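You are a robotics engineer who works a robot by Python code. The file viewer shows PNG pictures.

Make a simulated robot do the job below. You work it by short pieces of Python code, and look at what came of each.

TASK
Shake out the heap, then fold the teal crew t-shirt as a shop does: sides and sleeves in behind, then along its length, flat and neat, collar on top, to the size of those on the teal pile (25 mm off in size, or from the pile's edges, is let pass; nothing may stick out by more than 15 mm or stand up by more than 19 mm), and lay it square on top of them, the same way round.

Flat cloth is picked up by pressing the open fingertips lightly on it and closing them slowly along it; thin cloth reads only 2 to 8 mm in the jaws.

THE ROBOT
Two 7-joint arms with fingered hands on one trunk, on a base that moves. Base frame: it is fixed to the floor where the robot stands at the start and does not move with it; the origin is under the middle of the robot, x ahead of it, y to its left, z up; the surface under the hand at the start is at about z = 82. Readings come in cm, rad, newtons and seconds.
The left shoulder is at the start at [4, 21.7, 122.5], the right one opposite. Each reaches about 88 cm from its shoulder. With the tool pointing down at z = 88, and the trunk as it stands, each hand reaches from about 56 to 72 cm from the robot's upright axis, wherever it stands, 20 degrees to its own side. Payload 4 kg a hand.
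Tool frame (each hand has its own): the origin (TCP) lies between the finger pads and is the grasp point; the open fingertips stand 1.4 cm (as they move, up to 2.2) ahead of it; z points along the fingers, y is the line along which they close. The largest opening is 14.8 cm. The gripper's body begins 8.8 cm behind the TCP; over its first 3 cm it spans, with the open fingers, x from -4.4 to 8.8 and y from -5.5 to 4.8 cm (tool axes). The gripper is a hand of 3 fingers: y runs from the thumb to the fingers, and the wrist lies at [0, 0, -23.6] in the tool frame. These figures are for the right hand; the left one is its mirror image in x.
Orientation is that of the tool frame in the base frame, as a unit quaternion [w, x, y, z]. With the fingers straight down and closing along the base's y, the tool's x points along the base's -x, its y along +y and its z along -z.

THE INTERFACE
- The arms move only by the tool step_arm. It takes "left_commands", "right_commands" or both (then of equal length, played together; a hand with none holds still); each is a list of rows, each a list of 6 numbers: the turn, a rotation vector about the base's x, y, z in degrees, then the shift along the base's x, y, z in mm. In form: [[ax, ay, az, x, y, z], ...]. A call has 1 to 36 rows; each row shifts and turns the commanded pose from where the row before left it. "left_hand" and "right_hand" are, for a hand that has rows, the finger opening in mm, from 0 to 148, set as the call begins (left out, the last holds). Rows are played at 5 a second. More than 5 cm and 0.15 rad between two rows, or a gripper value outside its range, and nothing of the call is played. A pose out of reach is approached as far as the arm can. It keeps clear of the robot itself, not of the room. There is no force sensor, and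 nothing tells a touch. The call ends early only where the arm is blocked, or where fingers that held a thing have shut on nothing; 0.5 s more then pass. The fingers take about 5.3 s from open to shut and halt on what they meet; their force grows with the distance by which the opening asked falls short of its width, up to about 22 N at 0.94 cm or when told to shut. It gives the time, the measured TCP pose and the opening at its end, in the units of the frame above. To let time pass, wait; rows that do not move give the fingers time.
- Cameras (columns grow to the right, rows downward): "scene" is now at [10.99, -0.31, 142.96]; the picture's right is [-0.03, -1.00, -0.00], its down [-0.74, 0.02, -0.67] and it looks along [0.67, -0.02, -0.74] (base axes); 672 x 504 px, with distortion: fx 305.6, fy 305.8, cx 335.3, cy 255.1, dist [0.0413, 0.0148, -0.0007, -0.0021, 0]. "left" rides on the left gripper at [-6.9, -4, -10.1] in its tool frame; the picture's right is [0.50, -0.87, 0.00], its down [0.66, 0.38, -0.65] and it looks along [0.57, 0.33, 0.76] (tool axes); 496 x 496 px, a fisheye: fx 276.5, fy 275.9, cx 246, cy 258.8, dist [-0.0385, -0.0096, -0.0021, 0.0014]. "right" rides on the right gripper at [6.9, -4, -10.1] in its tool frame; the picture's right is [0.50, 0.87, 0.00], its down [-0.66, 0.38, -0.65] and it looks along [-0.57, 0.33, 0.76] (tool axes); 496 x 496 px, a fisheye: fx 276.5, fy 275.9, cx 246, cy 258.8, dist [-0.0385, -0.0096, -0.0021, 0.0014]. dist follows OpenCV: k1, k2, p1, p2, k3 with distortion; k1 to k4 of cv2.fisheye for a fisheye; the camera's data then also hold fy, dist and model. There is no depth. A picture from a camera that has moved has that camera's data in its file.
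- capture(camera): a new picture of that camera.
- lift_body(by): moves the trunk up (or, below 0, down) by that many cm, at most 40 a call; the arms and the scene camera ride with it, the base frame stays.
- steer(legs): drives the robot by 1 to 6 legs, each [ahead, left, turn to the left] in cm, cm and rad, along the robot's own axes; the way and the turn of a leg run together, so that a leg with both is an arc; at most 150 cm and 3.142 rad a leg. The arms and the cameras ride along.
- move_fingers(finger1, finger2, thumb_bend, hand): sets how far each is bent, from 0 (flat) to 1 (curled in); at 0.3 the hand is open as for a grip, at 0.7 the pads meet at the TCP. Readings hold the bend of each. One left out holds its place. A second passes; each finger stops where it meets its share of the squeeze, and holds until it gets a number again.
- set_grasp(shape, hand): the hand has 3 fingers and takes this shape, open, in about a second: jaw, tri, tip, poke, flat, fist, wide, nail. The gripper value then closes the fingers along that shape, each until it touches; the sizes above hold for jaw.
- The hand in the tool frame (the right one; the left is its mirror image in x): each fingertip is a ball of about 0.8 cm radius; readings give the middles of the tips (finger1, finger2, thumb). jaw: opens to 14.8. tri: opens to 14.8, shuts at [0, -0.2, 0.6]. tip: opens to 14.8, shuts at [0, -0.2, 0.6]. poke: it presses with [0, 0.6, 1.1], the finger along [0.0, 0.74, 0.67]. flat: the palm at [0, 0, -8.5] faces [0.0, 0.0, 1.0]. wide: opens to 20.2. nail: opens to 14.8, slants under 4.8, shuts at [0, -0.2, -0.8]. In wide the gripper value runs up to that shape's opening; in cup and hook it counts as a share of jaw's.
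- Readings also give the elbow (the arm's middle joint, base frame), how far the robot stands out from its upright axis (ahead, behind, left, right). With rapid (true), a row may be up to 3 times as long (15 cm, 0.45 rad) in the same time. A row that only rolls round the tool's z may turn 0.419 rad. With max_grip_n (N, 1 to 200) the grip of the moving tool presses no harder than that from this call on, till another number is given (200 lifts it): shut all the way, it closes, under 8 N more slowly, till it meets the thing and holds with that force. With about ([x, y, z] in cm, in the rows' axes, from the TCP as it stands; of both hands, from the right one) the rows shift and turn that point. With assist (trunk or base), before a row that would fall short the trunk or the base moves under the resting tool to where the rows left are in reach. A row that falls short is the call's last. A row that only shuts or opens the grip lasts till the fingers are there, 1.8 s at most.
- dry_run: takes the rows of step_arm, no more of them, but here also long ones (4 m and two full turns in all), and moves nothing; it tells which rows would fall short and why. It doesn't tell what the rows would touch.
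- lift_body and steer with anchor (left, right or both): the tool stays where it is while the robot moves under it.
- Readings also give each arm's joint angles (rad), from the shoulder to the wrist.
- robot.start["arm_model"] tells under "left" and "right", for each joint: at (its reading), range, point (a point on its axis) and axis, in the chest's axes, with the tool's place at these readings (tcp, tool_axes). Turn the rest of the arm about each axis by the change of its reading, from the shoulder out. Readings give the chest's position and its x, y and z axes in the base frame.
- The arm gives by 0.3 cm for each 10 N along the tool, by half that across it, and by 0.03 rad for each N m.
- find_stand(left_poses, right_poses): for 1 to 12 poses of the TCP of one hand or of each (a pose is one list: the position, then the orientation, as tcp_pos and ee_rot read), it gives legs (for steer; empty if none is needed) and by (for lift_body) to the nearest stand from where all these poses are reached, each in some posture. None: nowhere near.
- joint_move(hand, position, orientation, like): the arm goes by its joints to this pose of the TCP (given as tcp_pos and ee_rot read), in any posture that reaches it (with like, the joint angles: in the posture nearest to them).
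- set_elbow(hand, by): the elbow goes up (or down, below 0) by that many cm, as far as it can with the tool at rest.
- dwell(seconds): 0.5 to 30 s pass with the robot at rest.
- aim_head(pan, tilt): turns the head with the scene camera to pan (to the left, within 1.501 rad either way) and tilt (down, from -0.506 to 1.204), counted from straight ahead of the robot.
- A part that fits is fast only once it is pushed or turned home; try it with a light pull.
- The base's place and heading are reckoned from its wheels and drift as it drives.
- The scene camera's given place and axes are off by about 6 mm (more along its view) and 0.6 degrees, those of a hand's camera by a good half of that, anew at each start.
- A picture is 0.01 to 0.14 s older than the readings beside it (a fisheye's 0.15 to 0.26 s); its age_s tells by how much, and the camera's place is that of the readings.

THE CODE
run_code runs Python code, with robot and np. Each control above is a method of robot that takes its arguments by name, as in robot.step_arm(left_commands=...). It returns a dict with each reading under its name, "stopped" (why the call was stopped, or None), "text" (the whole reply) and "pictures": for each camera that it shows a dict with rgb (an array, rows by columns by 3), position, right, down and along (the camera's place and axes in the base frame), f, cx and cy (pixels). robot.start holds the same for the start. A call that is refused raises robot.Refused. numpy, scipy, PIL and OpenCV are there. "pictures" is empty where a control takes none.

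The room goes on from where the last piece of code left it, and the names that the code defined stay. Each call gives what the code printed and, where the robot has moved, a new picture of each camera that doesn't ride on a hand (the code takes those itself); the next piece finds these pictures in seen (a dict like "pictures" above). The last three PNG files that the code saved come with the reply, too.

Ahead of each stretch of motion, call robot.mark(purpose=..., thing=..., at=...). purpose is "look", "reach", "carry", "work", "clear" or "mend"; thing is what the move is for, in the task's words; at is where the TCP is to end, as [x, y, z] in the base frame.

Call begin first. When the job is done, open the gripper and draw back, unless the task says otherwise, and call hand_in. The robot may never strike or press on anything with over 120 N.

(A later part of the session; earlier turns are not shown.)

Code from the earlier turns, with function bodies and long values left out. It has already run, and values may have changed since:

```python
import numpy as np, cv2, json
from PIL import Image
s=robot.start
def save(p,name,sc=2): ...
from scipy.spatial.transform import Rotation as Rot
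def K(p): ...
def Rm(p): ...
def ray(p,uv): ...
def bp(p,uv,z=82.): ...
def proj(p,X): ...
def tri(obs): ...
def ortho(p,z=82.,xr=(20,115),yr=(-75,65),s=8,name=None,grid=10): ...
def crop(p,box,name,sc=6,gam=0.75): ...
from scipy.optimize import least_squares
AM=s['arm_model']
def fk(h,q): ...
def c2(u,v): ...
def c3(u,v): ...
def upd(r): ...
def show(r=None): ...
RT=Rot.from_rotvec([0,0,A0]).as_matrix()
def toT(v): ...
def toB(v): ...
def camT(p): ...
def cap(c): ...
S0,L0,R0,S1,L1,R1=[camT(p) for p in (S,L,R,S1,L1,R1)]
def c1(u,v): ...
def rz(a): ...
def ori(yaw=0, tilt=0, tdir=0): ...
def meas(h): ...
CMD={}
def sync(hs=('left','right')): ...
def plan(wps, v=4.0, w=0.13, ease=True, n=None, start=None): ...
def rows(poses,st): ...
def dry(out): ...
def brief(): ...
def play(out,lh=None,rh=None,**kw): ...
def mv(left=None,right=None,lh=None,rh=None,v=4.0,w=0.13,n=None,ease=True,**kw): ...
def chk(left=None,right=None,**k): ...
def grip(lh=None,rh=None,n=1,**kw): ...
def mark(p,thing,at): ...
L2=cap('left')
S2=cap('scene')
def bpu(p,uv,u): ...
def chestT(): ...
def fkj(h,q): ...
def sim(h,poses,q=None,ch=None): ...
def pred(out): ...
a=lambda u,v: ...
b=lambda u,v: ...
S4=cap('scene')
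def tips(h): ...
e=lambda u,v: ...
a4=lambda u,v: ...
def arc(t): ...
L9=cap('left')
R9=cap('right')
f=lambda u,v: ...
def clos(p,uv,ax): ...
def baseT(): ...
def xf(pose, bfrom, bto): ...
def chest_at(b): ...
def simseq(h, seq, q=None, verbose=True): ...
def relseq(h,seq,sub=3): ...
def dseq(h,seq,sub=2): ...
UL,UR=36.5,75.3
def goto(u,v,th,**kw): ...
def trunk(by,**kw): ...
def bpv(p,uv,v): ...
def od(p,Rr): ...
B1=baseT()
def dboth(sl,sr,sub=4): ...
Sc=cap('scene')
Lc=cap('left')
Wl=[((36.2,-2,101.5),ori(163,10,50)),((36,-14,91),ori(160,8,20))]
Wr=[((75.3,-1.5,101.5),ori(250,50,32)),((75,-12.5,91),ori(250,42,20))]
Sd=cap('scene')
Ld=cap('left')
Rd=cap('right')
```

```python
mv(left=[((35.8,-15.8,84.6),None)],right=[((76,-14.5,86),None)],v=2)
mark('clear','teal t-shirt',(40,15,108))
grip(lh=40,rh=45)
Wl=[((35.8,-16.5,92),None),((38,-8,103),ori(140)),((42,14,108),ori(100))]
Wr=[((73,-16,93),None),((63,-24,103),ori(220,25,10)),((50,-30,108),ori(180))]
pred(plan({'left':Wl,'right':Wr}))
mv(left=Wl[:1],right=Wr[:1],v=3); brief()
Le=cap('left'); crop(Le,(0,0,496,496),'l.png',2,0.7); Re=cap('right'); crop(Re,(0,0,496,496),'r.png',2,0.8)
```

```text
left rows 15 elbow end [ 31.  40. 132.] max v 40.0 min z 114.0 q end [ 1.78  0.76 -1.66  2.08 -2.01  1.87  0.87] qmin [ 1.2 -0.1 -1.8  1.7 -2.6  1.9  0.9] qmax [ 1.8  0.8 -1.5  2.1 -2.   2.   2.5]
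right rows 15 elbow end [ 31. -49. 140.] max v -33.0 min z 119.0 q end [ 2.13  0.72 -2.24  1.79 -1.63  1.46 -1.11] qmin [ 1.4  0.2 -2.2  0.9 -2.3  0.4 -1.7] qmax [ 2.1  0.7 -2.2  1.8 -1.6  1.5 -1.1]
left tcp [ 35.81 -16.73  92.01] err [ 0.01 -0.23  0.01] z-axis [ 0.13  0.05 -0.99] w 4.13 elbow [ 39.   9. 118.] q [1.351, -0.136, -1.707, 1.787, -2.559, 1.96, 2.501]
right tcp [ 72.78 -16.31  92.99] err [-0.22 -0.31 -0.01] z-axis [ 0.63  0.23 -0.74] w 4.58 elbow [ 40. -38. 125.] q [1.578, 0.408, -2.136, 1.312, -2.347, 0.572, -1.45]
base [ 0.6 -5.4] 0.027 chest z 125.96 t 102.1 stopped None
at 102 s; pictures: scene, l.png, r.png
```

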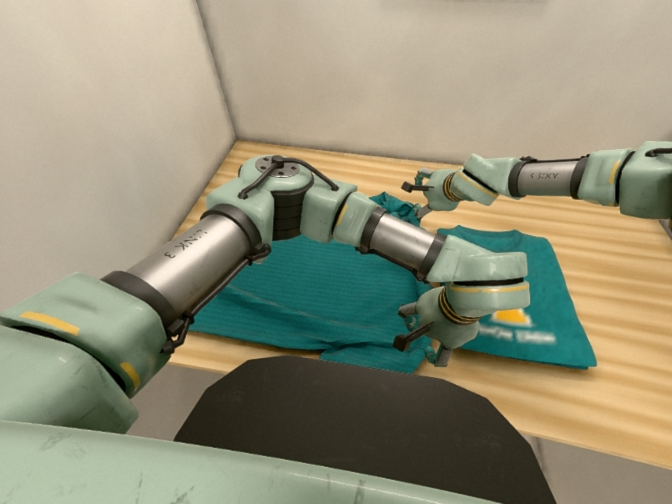

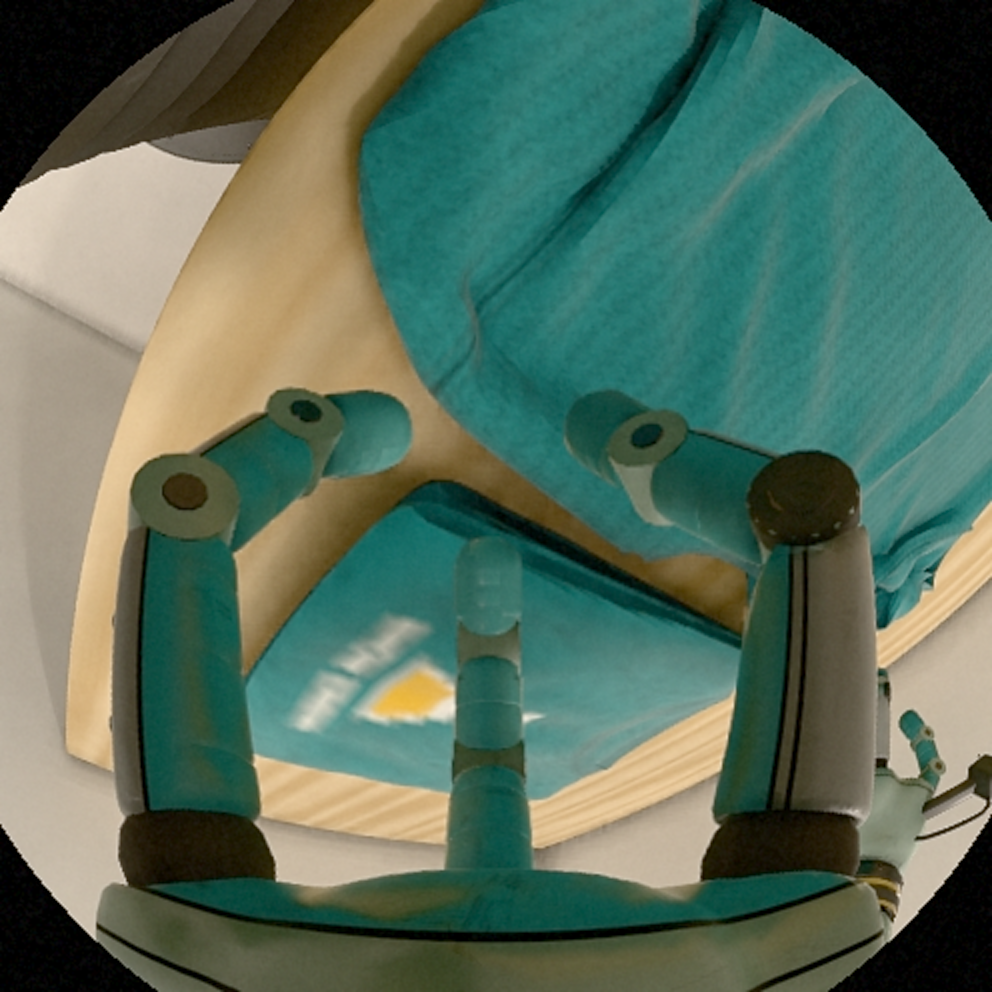

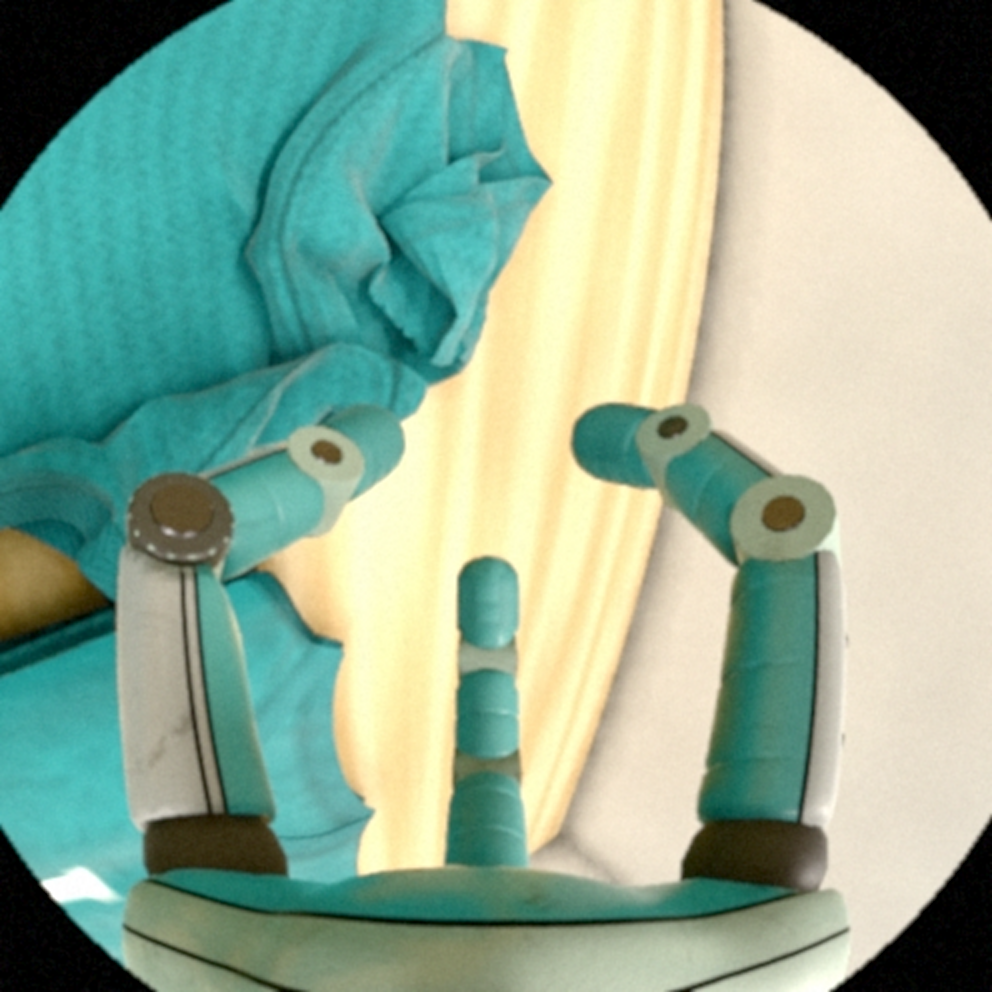

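```python
Wl=[((42,-8,104),ori(135)),((52,8,113),ori(100)),((57,18,116),ori(70))]
pred(plan({'left':Wl})); mv(left=Wl); brief()
Sf=cap('scene'); crop(Sf,(110,150,470,400),'s.png',3.6,0.65); Lf=cap('left'); crop(Lf,(0,0,496,496),'l.png',2,0.7)
def enh(im,g=0.65): return ((im/255.)**g*255).astype(np.uint8)
def top(p,z=82.4,xr=(20,95),yr=(-30,55),s=13,name='o.png',grid=5):
    q=dict(p); q['rgb']=enh(p['rgb']); return ortho(q,z,xr,yr,s,name,grid)
top(Sf);
```

```text
left rows 16 elbow end [ 34.  34. 138.] max v 34.0 min z 119.0 q end [ 1.96  0.55 -1.84  1.32 -1.87  1.95 -0.29] qmin [ 1.4 -0.1 -1.8  1.3 -2.5  1.9 -0.3] qmax [ 2.   0.6 -1.6  1.8 -1.9  2.   2.4]
left tcp [ 57.06  17.7  115.96] err [ 0.06 -0.3  -0.04] z-axis [-0.   -0.01 -1.  ] w 4.13 elbow [ 34.  34. 138.] q [1.972, 0.56, -1.836, 1.349, -1.866, 1.948, -0.257]
right tcp [ 72.79 -16.2   93.  ] err [-0.21 -0.2   0.  ] z-axis [ 0.63  0.23 -0.74] w 4.58 elbow [ 40. -38. 125.] q [1.578, 0.41, -2.136, 1.314, -2.351, 0.574, -1.449]
base [ 0.6 -5.4] 0.027 chest z 125.96 t 106.5 stopped None
at 107 s; pictures: scene, s.png, l.png, o.png
```

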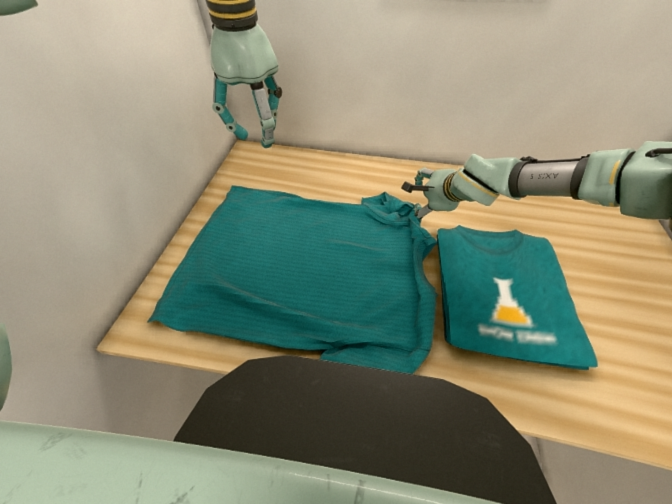

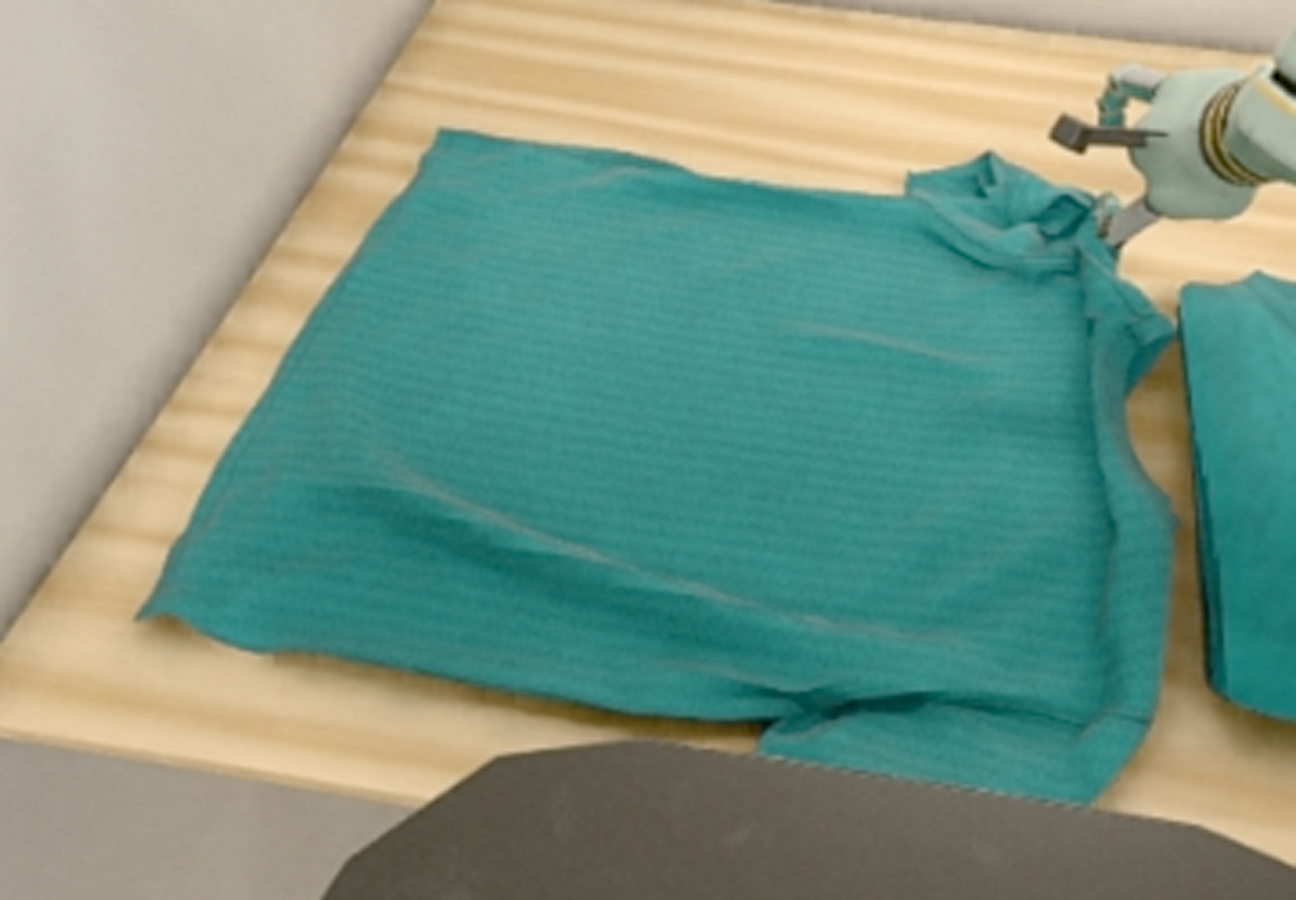

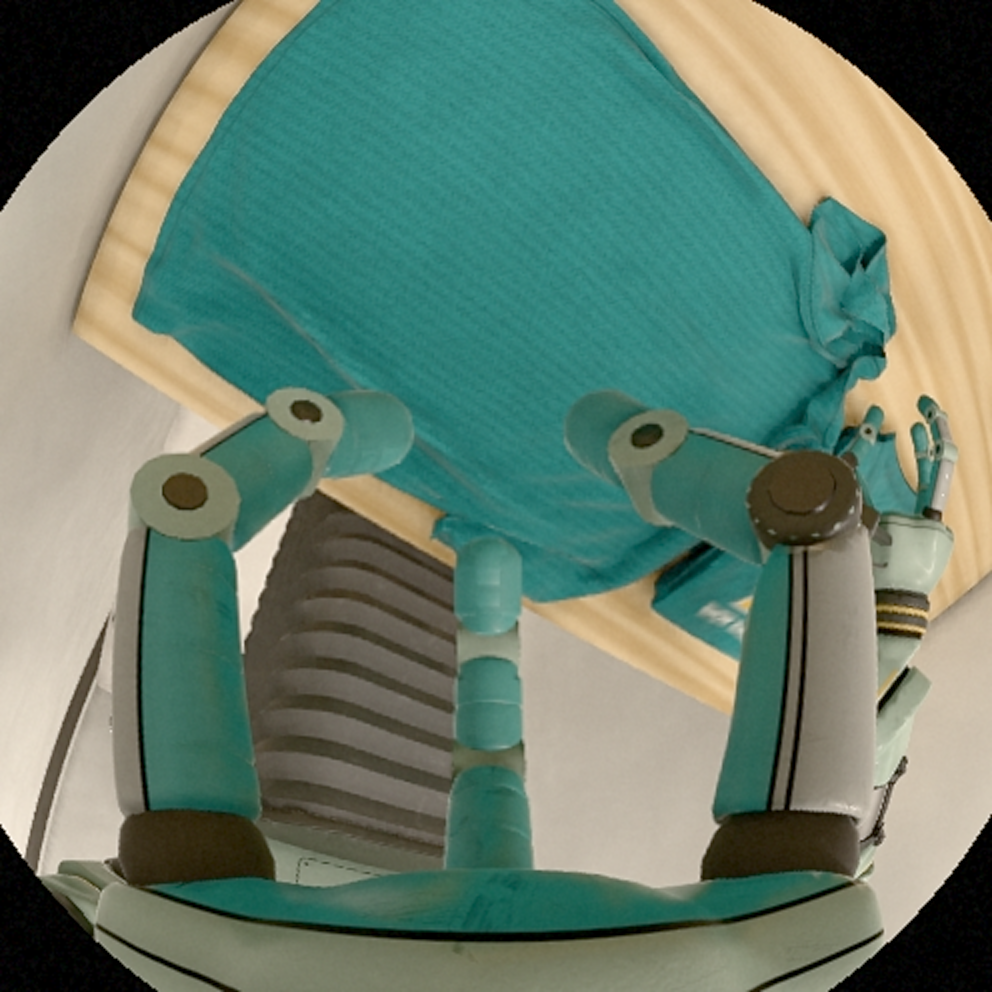

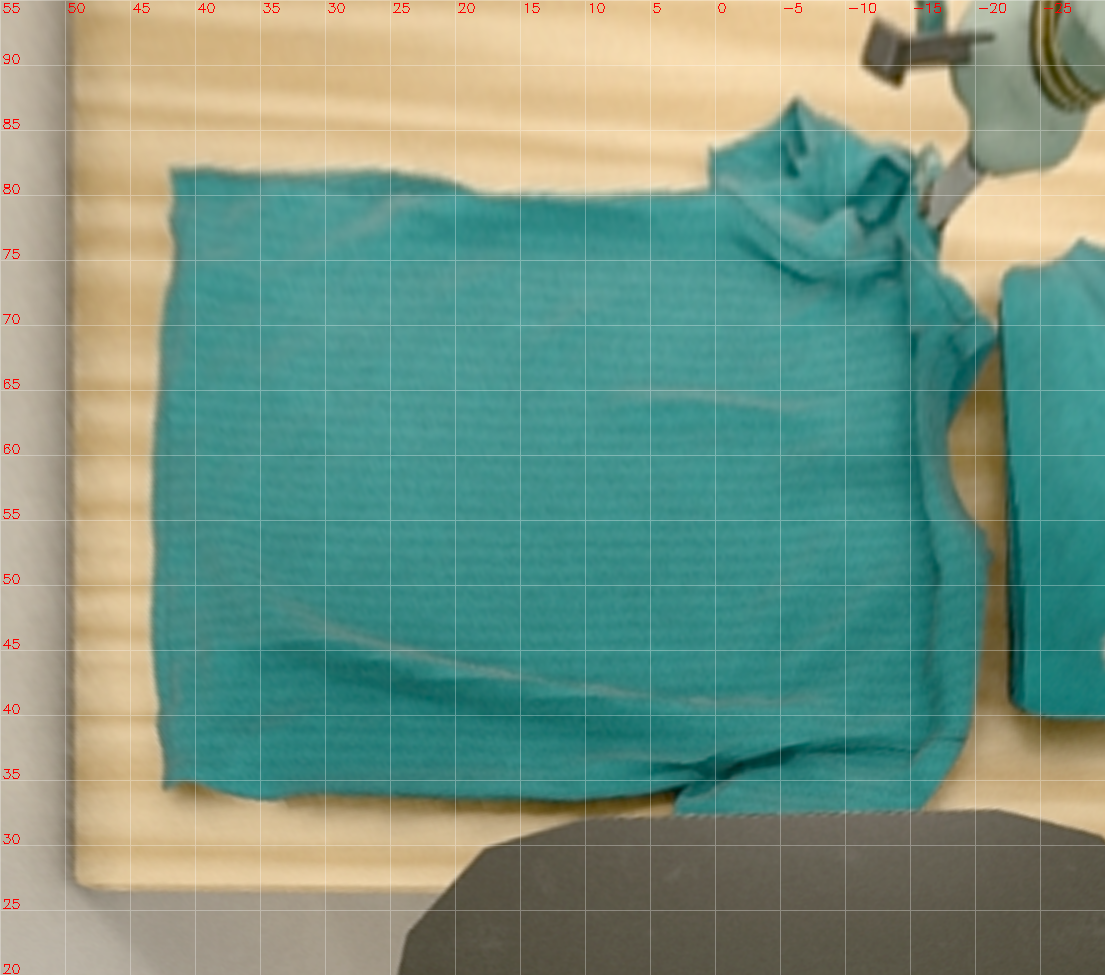

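```python
def tipsof(d,h):
    q=d[h+'_ee_rot']; Rr=RT.T@Rot.from_quat([q[1],q[2],q[3],q[0]]).as_matrix()
    return np.array(d[h+'_fingertips'])@Rr.T+toT(d[h+'_tcp_pos'])
sets=[(S0,tipsof(s,'left')),(S0,tipsof(s,'right')),(S4,np.array([[58.42,-1.0,115.5],[58.45,-1.05,120.65],[61.3,2.55,118.1]])),(Sf,tips('left')),(Sf,tips('right'))]
tiles=[]
for p,X in sets:
    row=[]
    for uv in proj(p,X):
        M=np.array([[8,0,-8*uv[0]+120],[0,8,-8*uv[1]+120]]); t=cv2.warpAffine(enh(p['rgb'],.8),M,(240,240),flags=cv2.INTER_CUBIC)
        cv2.drawMarker(t,(120,120),(255,0,0),0,12); row.append(t)
    tiles.append(np.vstack(row))
Image.fromarray(np.hstack(tiles)).save('t.png')
print([ (0.8*305/np.linalg.norm(X-p['position'],axis=1)*8).round(0) for p,X in sets])
```

```text
[array([29., 34., 34.]), array([38., 32., 32.]), array([32., 33., 31.]), array([32., 34., 32.]), array([24., 23., 24.])]
at 107 s; pictures: t.png
```

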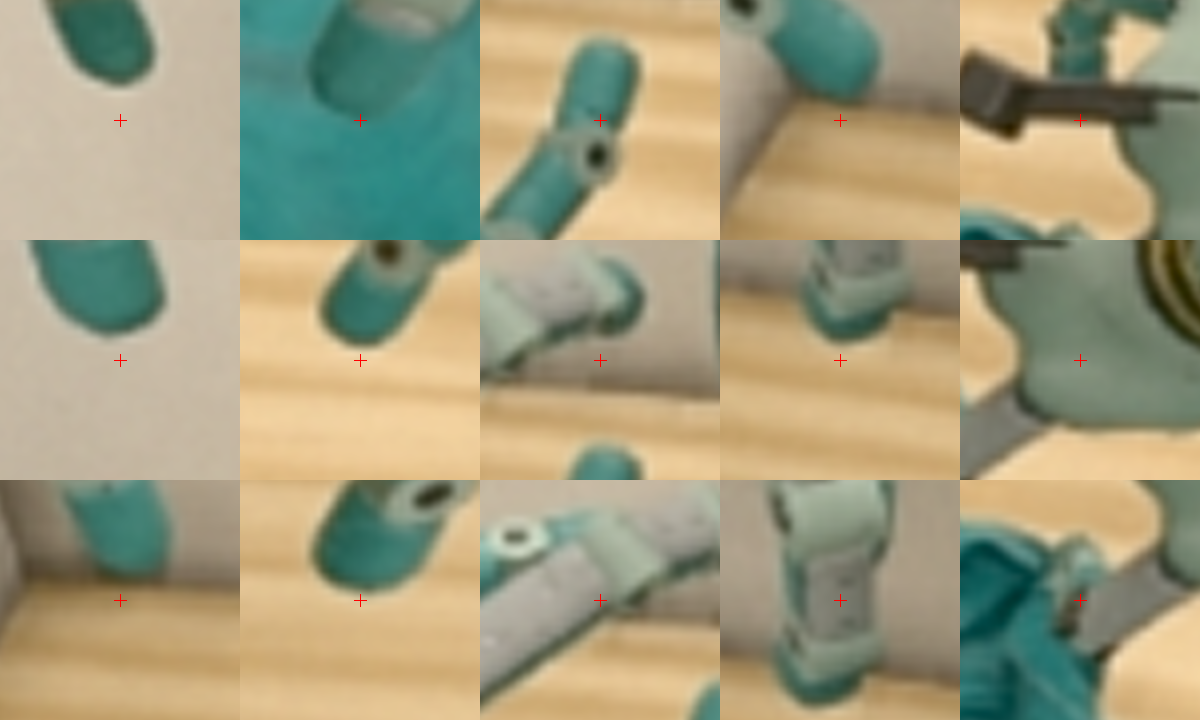

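```python
L2T=L2
PIC=dict(S0=(S0,'scene',0),L0=(L0,'left',0),R0=(R0,'right',0),S1=(S1,'scene',1),L1=(L1,'left',1),R1=(R1,'right',1),S2=(S2,'scene',1),L2=(L2,'left',1),L9=(L9,'left',1),R9=(R9,'right',1),S4=(S4,'scene',1),
 Sf=(Sf,'scene',2),Lf=(Lf,'left',2),Lc=(Lc,'left',2),Le=(Le,'left',2))
OBS={'NL':dict(S0=(74.5,401.5),L0=(222,276),L1=(192,304.5),L2=(212,273),Sf=(97,349.5),Lf=(37,165)),
'FL':dict(S0=(217,164),R0=(319.5,386),S1=(155,170),S2=(213,281),L9=(102,73),R9=(36,113),Sf=(236,140),Lc=(443,208)),
'FR':dict(S1=(534,167),S2=(566,304),R9=(318,240),Lc=(192,434),Le=(268,423)),
'NR':dict(Lc=(12,388),Le=(34,378),L9=(200,437)),
'cL':dict(S0=(452.5,231.5),R0=(148.5,236.5),R1=(227.5,285),S1=(391.5,225),S2=(421.5,356),Sf=(459.5,225.5)),
'cR':dict(R1=(151,258),S1=(443,222.5),S2=(475,358.5),Sf=(516.5,230)),
'nR':dict(S0=(611.5,359.5),R1=(197,40),S1=(528.5,334.5),Sf=(597.5,366)),
'fl':dict(S0=(496,281),R0=(159,133),R1=(247,202),S1=(428,269.5),S2=(461,415),Sf=(493,278))}
KN=[]
offs=[[(-2,-68),(-2,-65),(15,-55)],[(-5,-42),(0,-48),(-2,-44)],[(4,-48),(10,-65),None],[(2,-54),(6,-52),None]]
for nm,(p,X),of in zip(['S0','S0','S4','Sf'],sets,offs):
    for x,uv,o in zip(X,proj(p,X),of):
        if o: KN.append((nm,x,uv+np.array(o)/8))
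for nm,h,uvs in [('L0','left',[(84,168),(245,340),(406,167)]),('R0','right',[(399,177),(243.5,342),(89,177)])]:
    for x,uv in zip(tipsof(s,h),uvs): KN.append((nm,x,np.array(uv)))
def corr(p,c):
    q=dict(p); M=Rm(p).T; M2=M@Rot.from_rotvec(np.radians(c[3:])).as_matrix()
    q['position']=p['position']+M@c[:3]; q['right'],q['down'],q['along']=M2.T; return q
names=list(OBS); X0=np.array([tri([(PIC[k][0],uv) for k,uv in OBS[n].items()])[0] for n in names])
ci={'scene':0,'left':1,'right':2}
def res(x,verb=False):
    C=x[:18].reshape(3,6); G=np.insert(x[18:24].reshape(2,3),2,0,axis=0); X=x[25:].reshape(-1,3); r=[]
    cams={k:corr(p,C[ci[c]]) for k,(p,c,g) in PIC.items()}
    for n,P in zip(names,X):
        for k,uv in OBS[n].items():
            g=G[PIC[k][2]]; e=proj(cams[k],rz(g[2])@P+[g[0],g[1],0])[0]-uv; r+=list(e/1.0)
            if verb and np.abs(e).max()>2: print(n,k,e.round(1))
    for k,P,uv in KN:
        e=proj(cams[k],P)[0]-uv; r+=list(e/1.3)
        if verb and np.abs(e).max()>2: print('tip',k,e.round(1))
    r+=list((X[:4,2]-x[24])/0.15)
    r+=list(C[0]/[.5,.5,.7,.6,.6,.6])+list((C[1:]/[.3,.3,.4,.4,.4,.4]).ravel())+list(x[18:24]/1.5)
    return np.array(r)
sol=least_squares(res,np.r_[np.zeros(24),82,X0.ravel()],loss='soft_l1'); x=sol.x; res(x,True)
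CAL={c:x[:18].reshape(3,6)[i] for c,i in ci.items()}
print({k:v.round(2) for k,v in CAL.items()},x[18:25].round(2)); FEAT=dict(zip(names,x[25:].reshape(-1,3)))
for k,v in FEAT.items(): print(k,v.round(1))
```

```text
FL L9 [-1.  -2.3]
NR Lc [-0.   2.8]
tip S4 [-1.1  2.2]
tip L0 [ 0.9 -2.2]
tip R0 [ 0.5 -2.6]
{'scene': array([-0.36,  0.38,  0.01, -0.72,  0.31, -0.29]), 'left': array([ 0.16,  0.14,  0.53,  0.15, -0.17,  0.02]), 'right': array([-0.07, -0.33, -0.03,  0.29,  0.34, -0.11])} [ 1.700e-01  1.600e-01 -1.000e-02  2.900e-01  4.000e-01  7.000e-02
  8.148e+01]
NL [25.8 48.5 81.5]
FL [104.   48.4  81.5]
FR [103.9 -82.4  81.4]
NR [ 25.7 -83.8  81.5]
cL [ 72.2 -27.4  84.7]
cR [ 72.8 -41.8  85. ]
nR [ 38.6 -49.5  85.5]
fl [ 55.1 -33.3  86.3]
at 107 s; pictures: none, as the robot has not moved
```

```python
def cap(c): return corr(camT(robot.capture(camera=c)['pictures'][c]),CAL[c])
ZT=81.6
Sf2=cap('scene'); Lf2=cap('left'); Re2=cap('right'); Le2=corr(Le,CAL['left'])
top(Sf2,82.2)
top(Re2,83.5,xr=(60,92),yr=(-24,8),s=30,name='r.png',grid=2)
top(Le2,82.5,xr=(20,52),yr=(-24,10),s=30,name='l.png',grid=2);
```

```text
at 107 s; pictures: o.png, r.png, l.png
```

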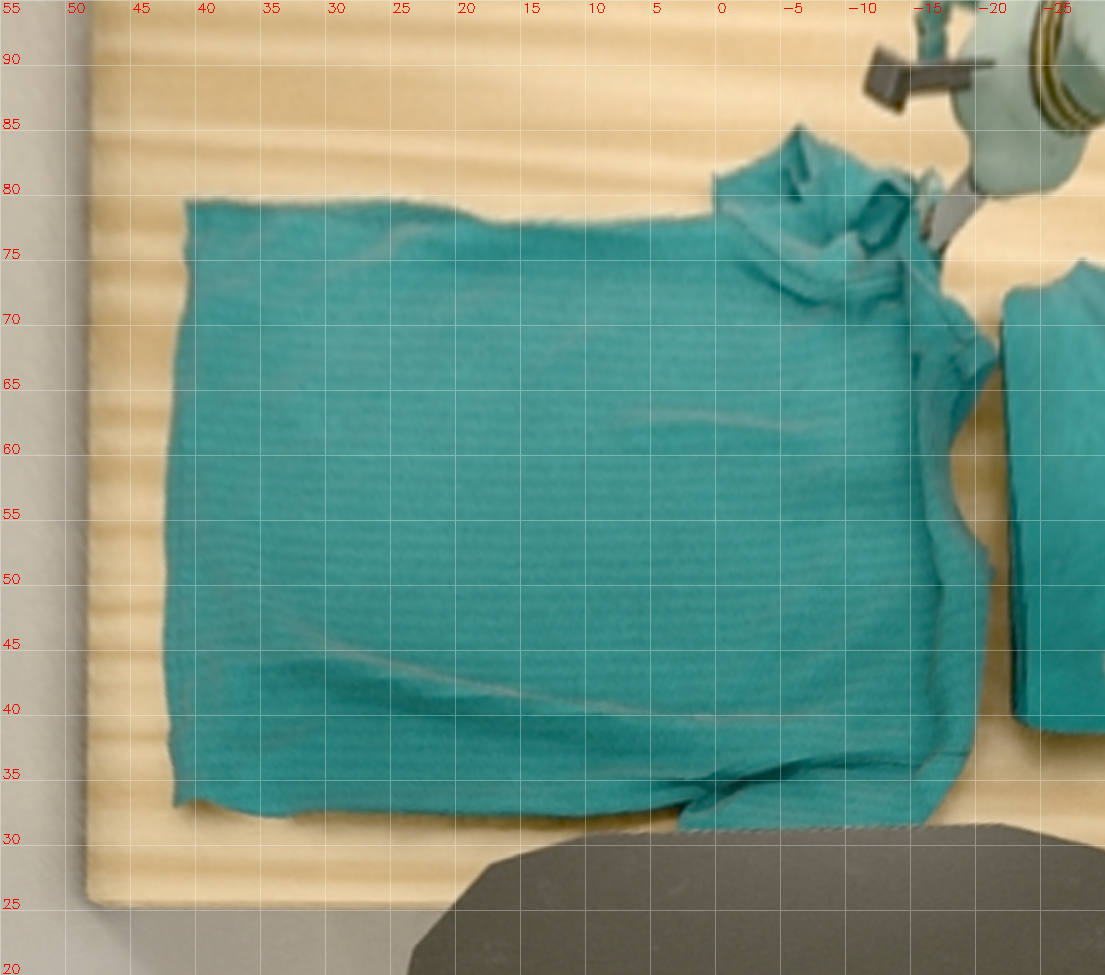

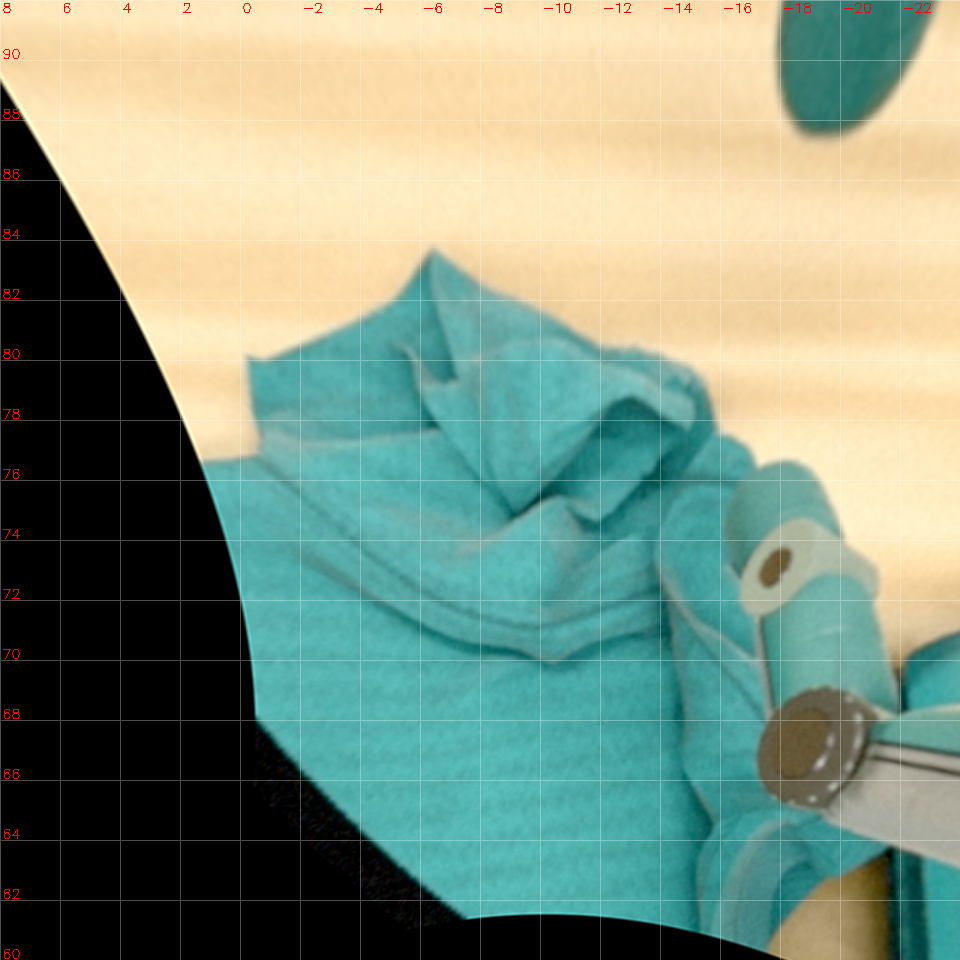

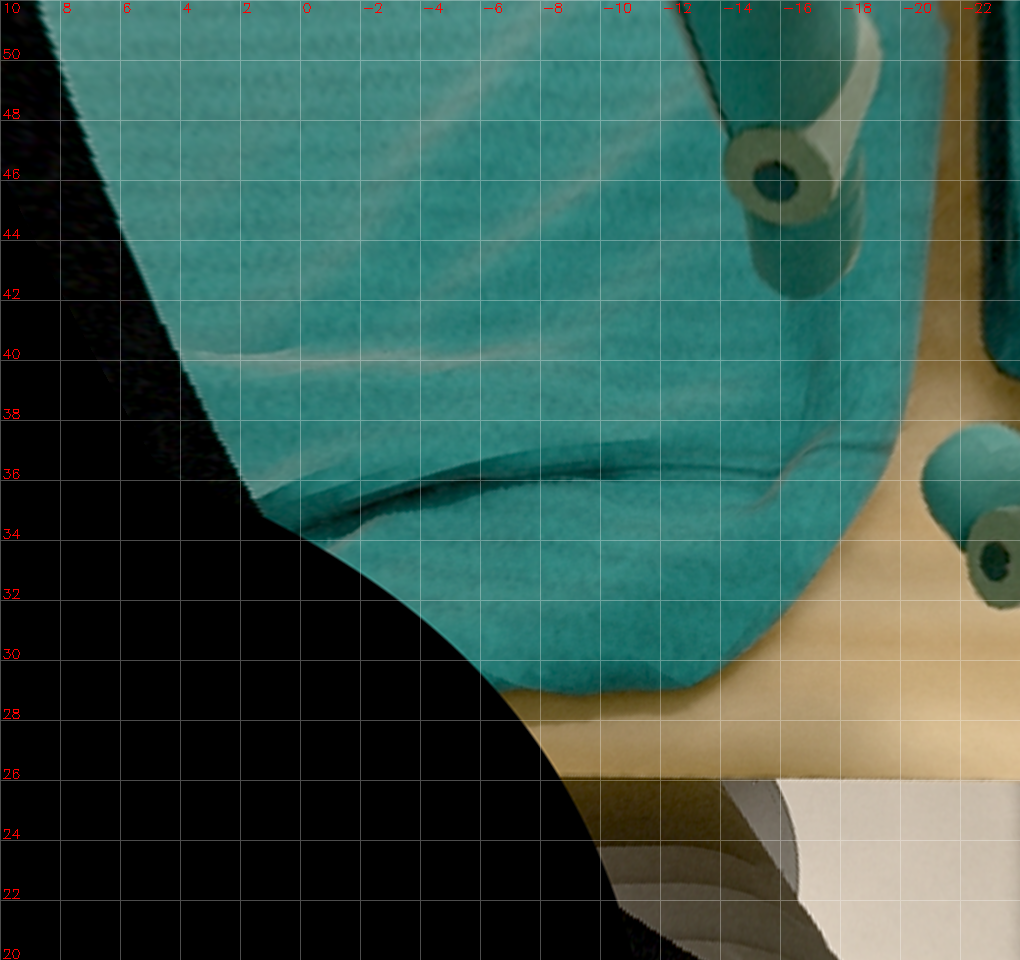

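```python
def swivel_scan(h,pose,b,q0=None):
    c,C=chest_at(np.array(b,float)); pl=C.T@(np.array(pose[0],float)-c); Rl=C.T@pose[1]
    rg=np.array(AM[h]['range']); outp=[]
    sh=np.array(AM[h]['point'][1]); w=pl-23.6*Rl[:,2]; d=w-sh; D=np.linalg.norm(d); d/=D
    if D>64.4: return 'too far %.1f'%D
    al=(36.7**2-27.9**2+D*D)/(2*D); off=np.sqrt(36.7**2-al*al)
    o=np.cross([0,0,1],d); o/=np.linalg.norm(o); up=np.cross(d,o); o*=1 if h=='left' else -1
    for br in (1,-1):
        row=[]
        for sw in (60,30,0,-20,-40,-60,-80):
            E=sh+al*d+off*(np.cos(np.radians(sw))*o+np.sin(np.radians(sw))*up)
            def f_(q):
                P,Rt,pts,J=fkj(h,q); return np.r_[(P-pl)/10,Rot.from_matrix(Rl@Rt.T).as_rotvec(),(pts[3]-E)/100]
            qi=np.array([1.5+sw/90,.5,-1.5-sw/70,1.5,(-2.3+sw/70) if br>0 else (-1+sw/70),1.8*br,0])
            so=least_squares(f_,qi,max_nfev=60); q=so.x; q[4:]=(q[4:]+np.pi)%(2*np.pi)-np.pi
            ok=so.cost<2e-3 and ((q[:6]>rg[:6,0]+.05)&(q[:6]<rg[:6,1]-.05)).all() and q[5]*br>0
            Ew=C@E+c
            row.append('%d:v%.0f,z%.0f%s(%.1f,%.1f,%.1f)'%(sw,Ew[1],Ew[2],'' if ok else 'X',q[4],q[5],q[6]))
        outp.append(' '.join(row))
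    return 'D=%.0f\n  '%D+'\n  '.join(outp)
for pose,b in [(((35,38.5,83),ori(90)),(-2,-16,0,126)),(((35,38.5,83),ori(90,20,90)),(0.6,-5.4,0,126)),(((52,38.5,84),ori(90)),(0.6,-5.4,0,126)),(((52,38.5,84),ori(90)),(-2,-16,0,120)),(((77,38,83),ori(90,28,15)),(3,-5,0,112)),(((60,38,84),ori(90)),(3,-5,0,112))]:
    print(pose[0],b,swivel_scan('left',pose,b))
```

```text
(35, 38.5, 83) (-2, -16, 0, 126) D=50
  60:v38,z130X(-1.3,0.6,-0.0) 30:v41,z123(-1.9,1.1,-0.1) 0:v40,z114X(-2.4,1.6,-0.3) -20:v37,z108X(-2.7,1.9,-0.6) -40:v33,z102X(-3.1,2.3,-0.9) -60:v28,z98(2.6,2.6,-1.4) -80:v23,z96X(1.5,-2.9,-2.5)
  60:v38,z130X(2.1,0.7,-0.4) 30:v41,z123X(-1.9,1.1,-0.1) 0:v40,z114(1.7,-1.6,-2.5) -20:v37,z108X(0.5,1.8,-0.7) -40:v33,z102X(-3.1,2.3,-0.9) -60:v28,z98X(2.6,2.6,-1.4) -80:v23,z96X(-0.7,2.3,-1.5)
(35, 38.5, 83) (0.6, -5.4, 0, 126) D=39
  60:v42,z130X(-2.4,1.0,1.2) 30:v48,z122(-2.6,1.5,0.7) 0:v49,z112X(-3.0,2.0,0.2) -20:v45,z105X(2.9,2.4,-0.3) -40:v40,z98X(1.6,-2.7,-1.7) -60:v33,z94X(1.7,-3.1,-1.6) -80:v25,z91X(1.3,-3.0,-2.1)
  60:v42,z130X(1.3,-1.0,-1.4) 30:v48,z122(1.4,-1.5,-1.6) 0:v49,z112(1.5,-2.0,-1.6) -20:v45,z105X(2.9,2.4,-0.3) -40:v40,z98X(2.4,2.7,-0.9) -60:v33,z94X(1.7,-3.1,-1.6) -80:v25,z91X(-1.1,2.4,-1.3)
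(52, 38.5, 84) (0.6, -5.4, 0, 126) D=56
  60:v39,z128X(-1.1,0.8,-0.1) 30:v43,z123(-1.7,1.1,0.0) 0:v44,z115(-2.3,1.6,-0.1) -20:v43,z110(-2.6,1.9,-0.3) -40:v39,z105X(-3.1,2.1,-0.6) -60:v35,z102(2.8,2.4,-1.0) -80:v30,z100(2.3,2.5,-1.3)
  60:v39,z128X(-1.1,0.8,-0.1) 30:v43,z123X(-1.7,1.1,0.0) 0:v44,z115(1.8,-1.6,-2.4) -20:v43,z110X(-2.6,1.9,-0.3) -40:v39,z105X(-3.1,2.1,-0.6) -60:v35,z102X(2.8,2.4,-1.0) -80:v30,z100X(-2.2,-2.2,-2.7)
(52, 38.5, 84) (-2, -16, 0, 120) D=61
  60:v30,z122X(-0.9,1.1,-0.6) 30:v33,z118(-1.6,1.4,-0.5) 0:v33,z113(-2.2,1.7,-0.6) -20:v32,z109(-2.6,1.9,-0.7) -40:v31,z106X(-3.0,2.1,-0.9) -60:v28,z104X(2.9,2.2,-1.1) -80:v25,z103(2.5,2.3,-1.4)
  60:v30,z122X(-0.9,1.1,-0.6) 30:v33,z118X(-1.6,1.4,-0.5) 0:v33,z113(2.0,-1.7,-2.7) -20:v32,z109X(-2.6,1.9,-0.7) -40:v31,z106X(-3.0,2.1,-0.9) -60:v28,z104X(-0.1,2.0,-1.1) -80:v25,z103X(-2.3,-2.0,-3.0)
(77, 38, 83) (3, -5, 0, 112) D=63
  60:v31,z114X(-0.9,0.7,-0.2) 30:v34,z111(-1.6,0.9,-0.1) 0:v35,z107(-2.1,1.2,-0.2) -20:v34,z105(-2.5,1.3,-0.3) -40:v33,z102(-2.8,1.4,-0.4) -60:v31,z101X(-3.1,1.5,-0.6) -80:v28,z100X(2.8,1.6,-0.7)
  60:v31,z114X(-0.9,0.7,-0.2) 30:v34,z111X(-1.6,0.9,-0.1) 0:v35,z107X(-2.1,1.2,-0.2) -20:v34,z105X(-2.5,1.3,-0.3) -40:v33,z102X(0.5,1.3,-0.5) -60:v31,z101X(-3.1,1.5,-0.6) -80:v28,z100X(2.8,1.6,-0.7)
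(60, 38, 84) (3, -5, 0, 112) D=57
  60:v36,z122X(-1.0,1.1,-0.3) 30:v41,z117(-1.6,1.4,-0.2) 0:v43,z109(-2.2,1.8,-0.3) -20:v42,z104(-2.6,2.1,-0.5) -40:v39,z100X(3.1,2.5,-0.8) -60:v36,z97X(1.9,-2.9,-1.9) -80:v31,z95X(2.0,-3.1,-1.7)
  60:v36,z122X(-1.0,1.1,-0.3) 30:v41,z117X(-1.6,1.4,-0.2) 0:v43,z109(2.1,-1.8,-2.3) -20:v42,z104X(-1.2,-2.0,-2.4) -40:v39,z100X(-1.5,-2.2,-2.4) -60:v36,z97X(-0.4,2.4,-1.1) -80:v31,z95X(-2.0,-2.5,-2.5)
at 107 s; pictures: none, as the robot has not moved
```

```python
S1c=corr(S1,CAL['scene']); R1c=corr(R1,CAL['right'])
a1=top(S1c,85.8,xr=(34,78),yr=(-54,-17),s=16,name=None,grid=2); a2=top(R1c,85.8,xr=(34,78),yr=(-54,-17),s=16,name=None,grid=2)
Image.fromarray(np.hstack([a1,a2])).save('o.png')
Bn=np.array([-13.5,-16.5,0,126.]); B=baseT()
sl=[(xf(CMD['left'],B,Bn),Bn),(((37,36,98),ori(210)),Bn),(((34,38.5,83),ori(210)),Bn),(((21,38.5,85),ori(210)),Bn),(((29,38.5,92),ori(210)),Bn),(((39,38.5,84),ori(210)),Bn)]
sr=[(xf(CMD['right'],B,Bn),Bn),(((33,-8,98),ori(90)),Bn),(((30,-7,83),ori(90)),Bn),(((16,-7,85),ori(90)),Bn),(((29,-7,96),ori(90)),Bn),(((43,-7,84),ori(90)),Bn)]
simseq('left',sl); simseq('right',sr); print(dboth(sl,sr,3))
```

```text
left [ 44.   5. 116.] [-14. -16.   0. 126.] elbow [ 21.  22. 138.] maxv 33 q [ 1.97  0.55 -1.85  1.32 -1.87  1.95 -0.28] err 0.0
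left [37. 36. 98.] [-14. -16.   0. 126.] elbow [  9.  37. 125.] maxv 37 q [ 1.55  1.12 -1.7   1.25 -2.06  1.72  1.7 ] err 0.0
left [34. 38. 83.] [-14. -16.   0. 126.] elbow [  9.  36. 119.] maxv 37 q [ 1.19  1.08 -1.65  1.1  -1.92  1.33  1.74] err 0.0
left [21. 38. 85.] [-14. -16.   0. 126.] elbow [ -3.  41. 123.] maxv 41 q [ 1.14  1.45 -1.67  1.65 -2.02  1.23  1.99] err 0.0
left [29. 38. 92.] [-14. -16.   0. 126.] elbow [  2.  40. 123.] maxv 41 q [ 1.33  1.32 -1.61  1.48 -2.06  1.55  1.8 ] err 0.0
left [39. 38. 84.] [-14. -16.   0. 126.] elbow [ 14.  32. 117.] maxv 40 q [ 1.21  0.92 -1.59  0.8  -1.92  1.42  1.57] err 0.0
right [ 59. -29.  93.] [-14. -16.   0. 126.] elbow [ 25. -50. 124.] maxv -38 q [ 1.57  0.38 -2.15  1.26 -2.28  0.55 -1.49] err 0.0
right [33. -8. 98.] [-14. -16.   0. 126.] elbow [ 26. -35. 120.] maxv -35 q [ 1.39 -0.   -1.46  1.45 -2.45  2.03  0.75] err 0.0
right [30. -7. 83.] [-14. -16.   0. 126.] elbow [ 23. -34. 110.] maxv -34 q [ 1.1  -0.04 -1.56  1.36 -2.61  1.82  0.83] err 0.0
right [16. -7. 85.] [-14. -16.   0. 126.] elbow [ 22. -34. 108.] maxv -34 q [ 1.06 -0.02 -1.66  1.85 -2.76  2.02  1.2 ] err 0.0
right [29. -7. 96.] [-14. -16.   0. 126.] elbow [ 26. -35. 118.] maxv -34 q [ 1.33 -0.01 -1.48  1.57 -2.5   2.05  0.87] err 0.0
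right [43. -7. 84.] [-14. -16.   0. 126.] elbow [ 22. -24. 114.] maxv -24 q [ 1.2  -0.3  -1.45  0.48 -2.43  1.64  0.31] err 0.0
every row is in reach
at 107 s; pictures: scene, o.png
```

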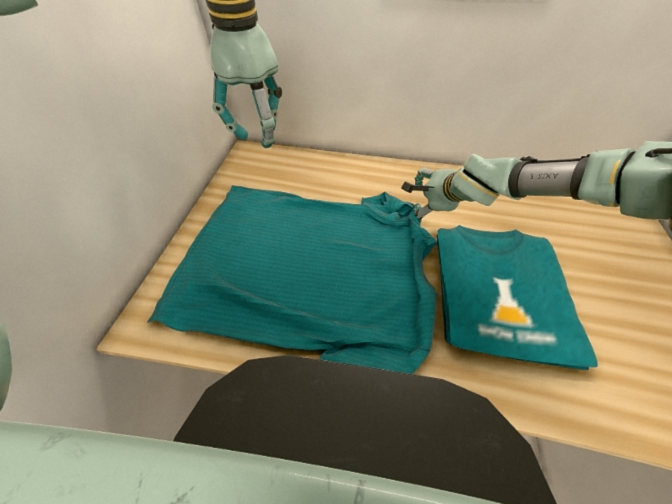

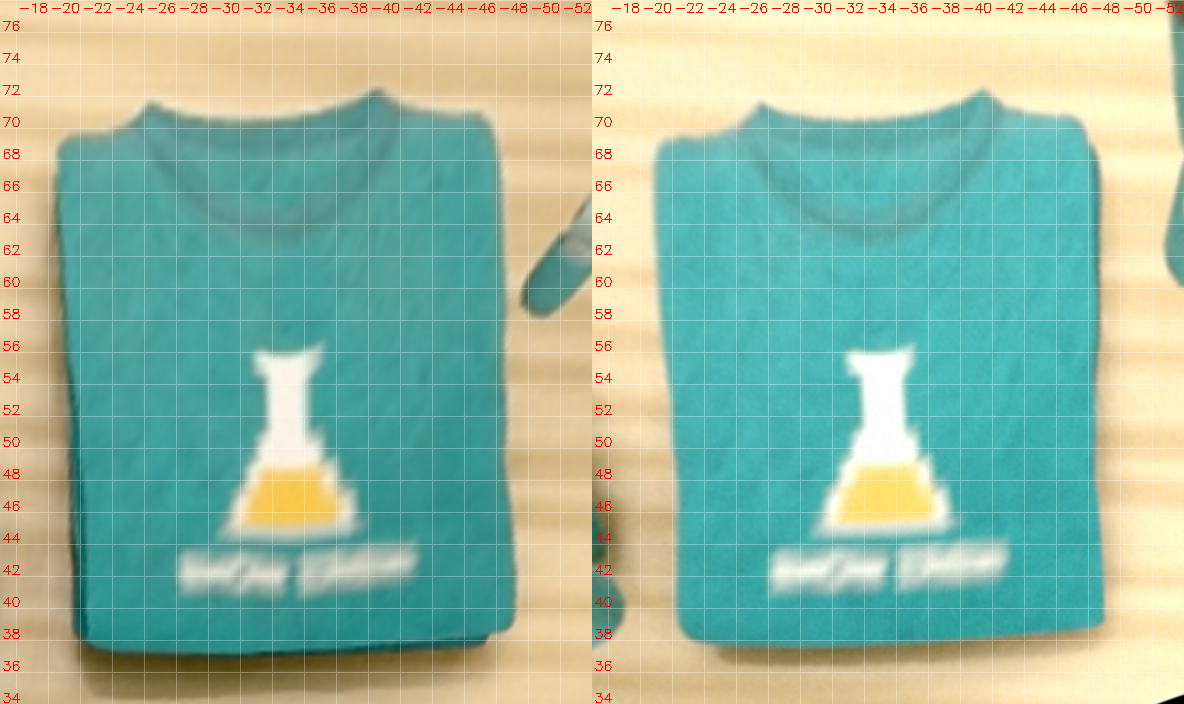

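```python
mark('reach','near hem corner and near sleeve of the teal t-shirt',(34,38.5,83))
goto(-13,-18,0); brief()
upd(robot.aim_head(pan=0.3,tilt=0.8))
Sg=cap('scene'); save(Sg,'s.png'); top(Sg,82.2,xr=(15,95),yr=(-55,55),s=11);
```

```text
left tcp [ 43.87   3.75 115.91] err [0. 0. 0.] z-axis [-0. -0. -1.] w 4.13 elbow [ 21.  21. 138.] q [1.974, 0.559, -1.84, 1.351, -1.869, 1.948, -0.255]
right tcp [ 58.83 -30.52  92.94] err [0. 0. 0.] z-axis [ 0.63  0.21 -0.74] w 4.58 elbow [ 25. -52. 125.] q [1.58, 0.407, -2.14, 1.307, -2.335, 0.571, -1.459]
base [-13.4 -17.9] -0.001 chest z 125.96 t 108.9 stopped None
at 110 s; pictures: scene, s.png, o.png
```

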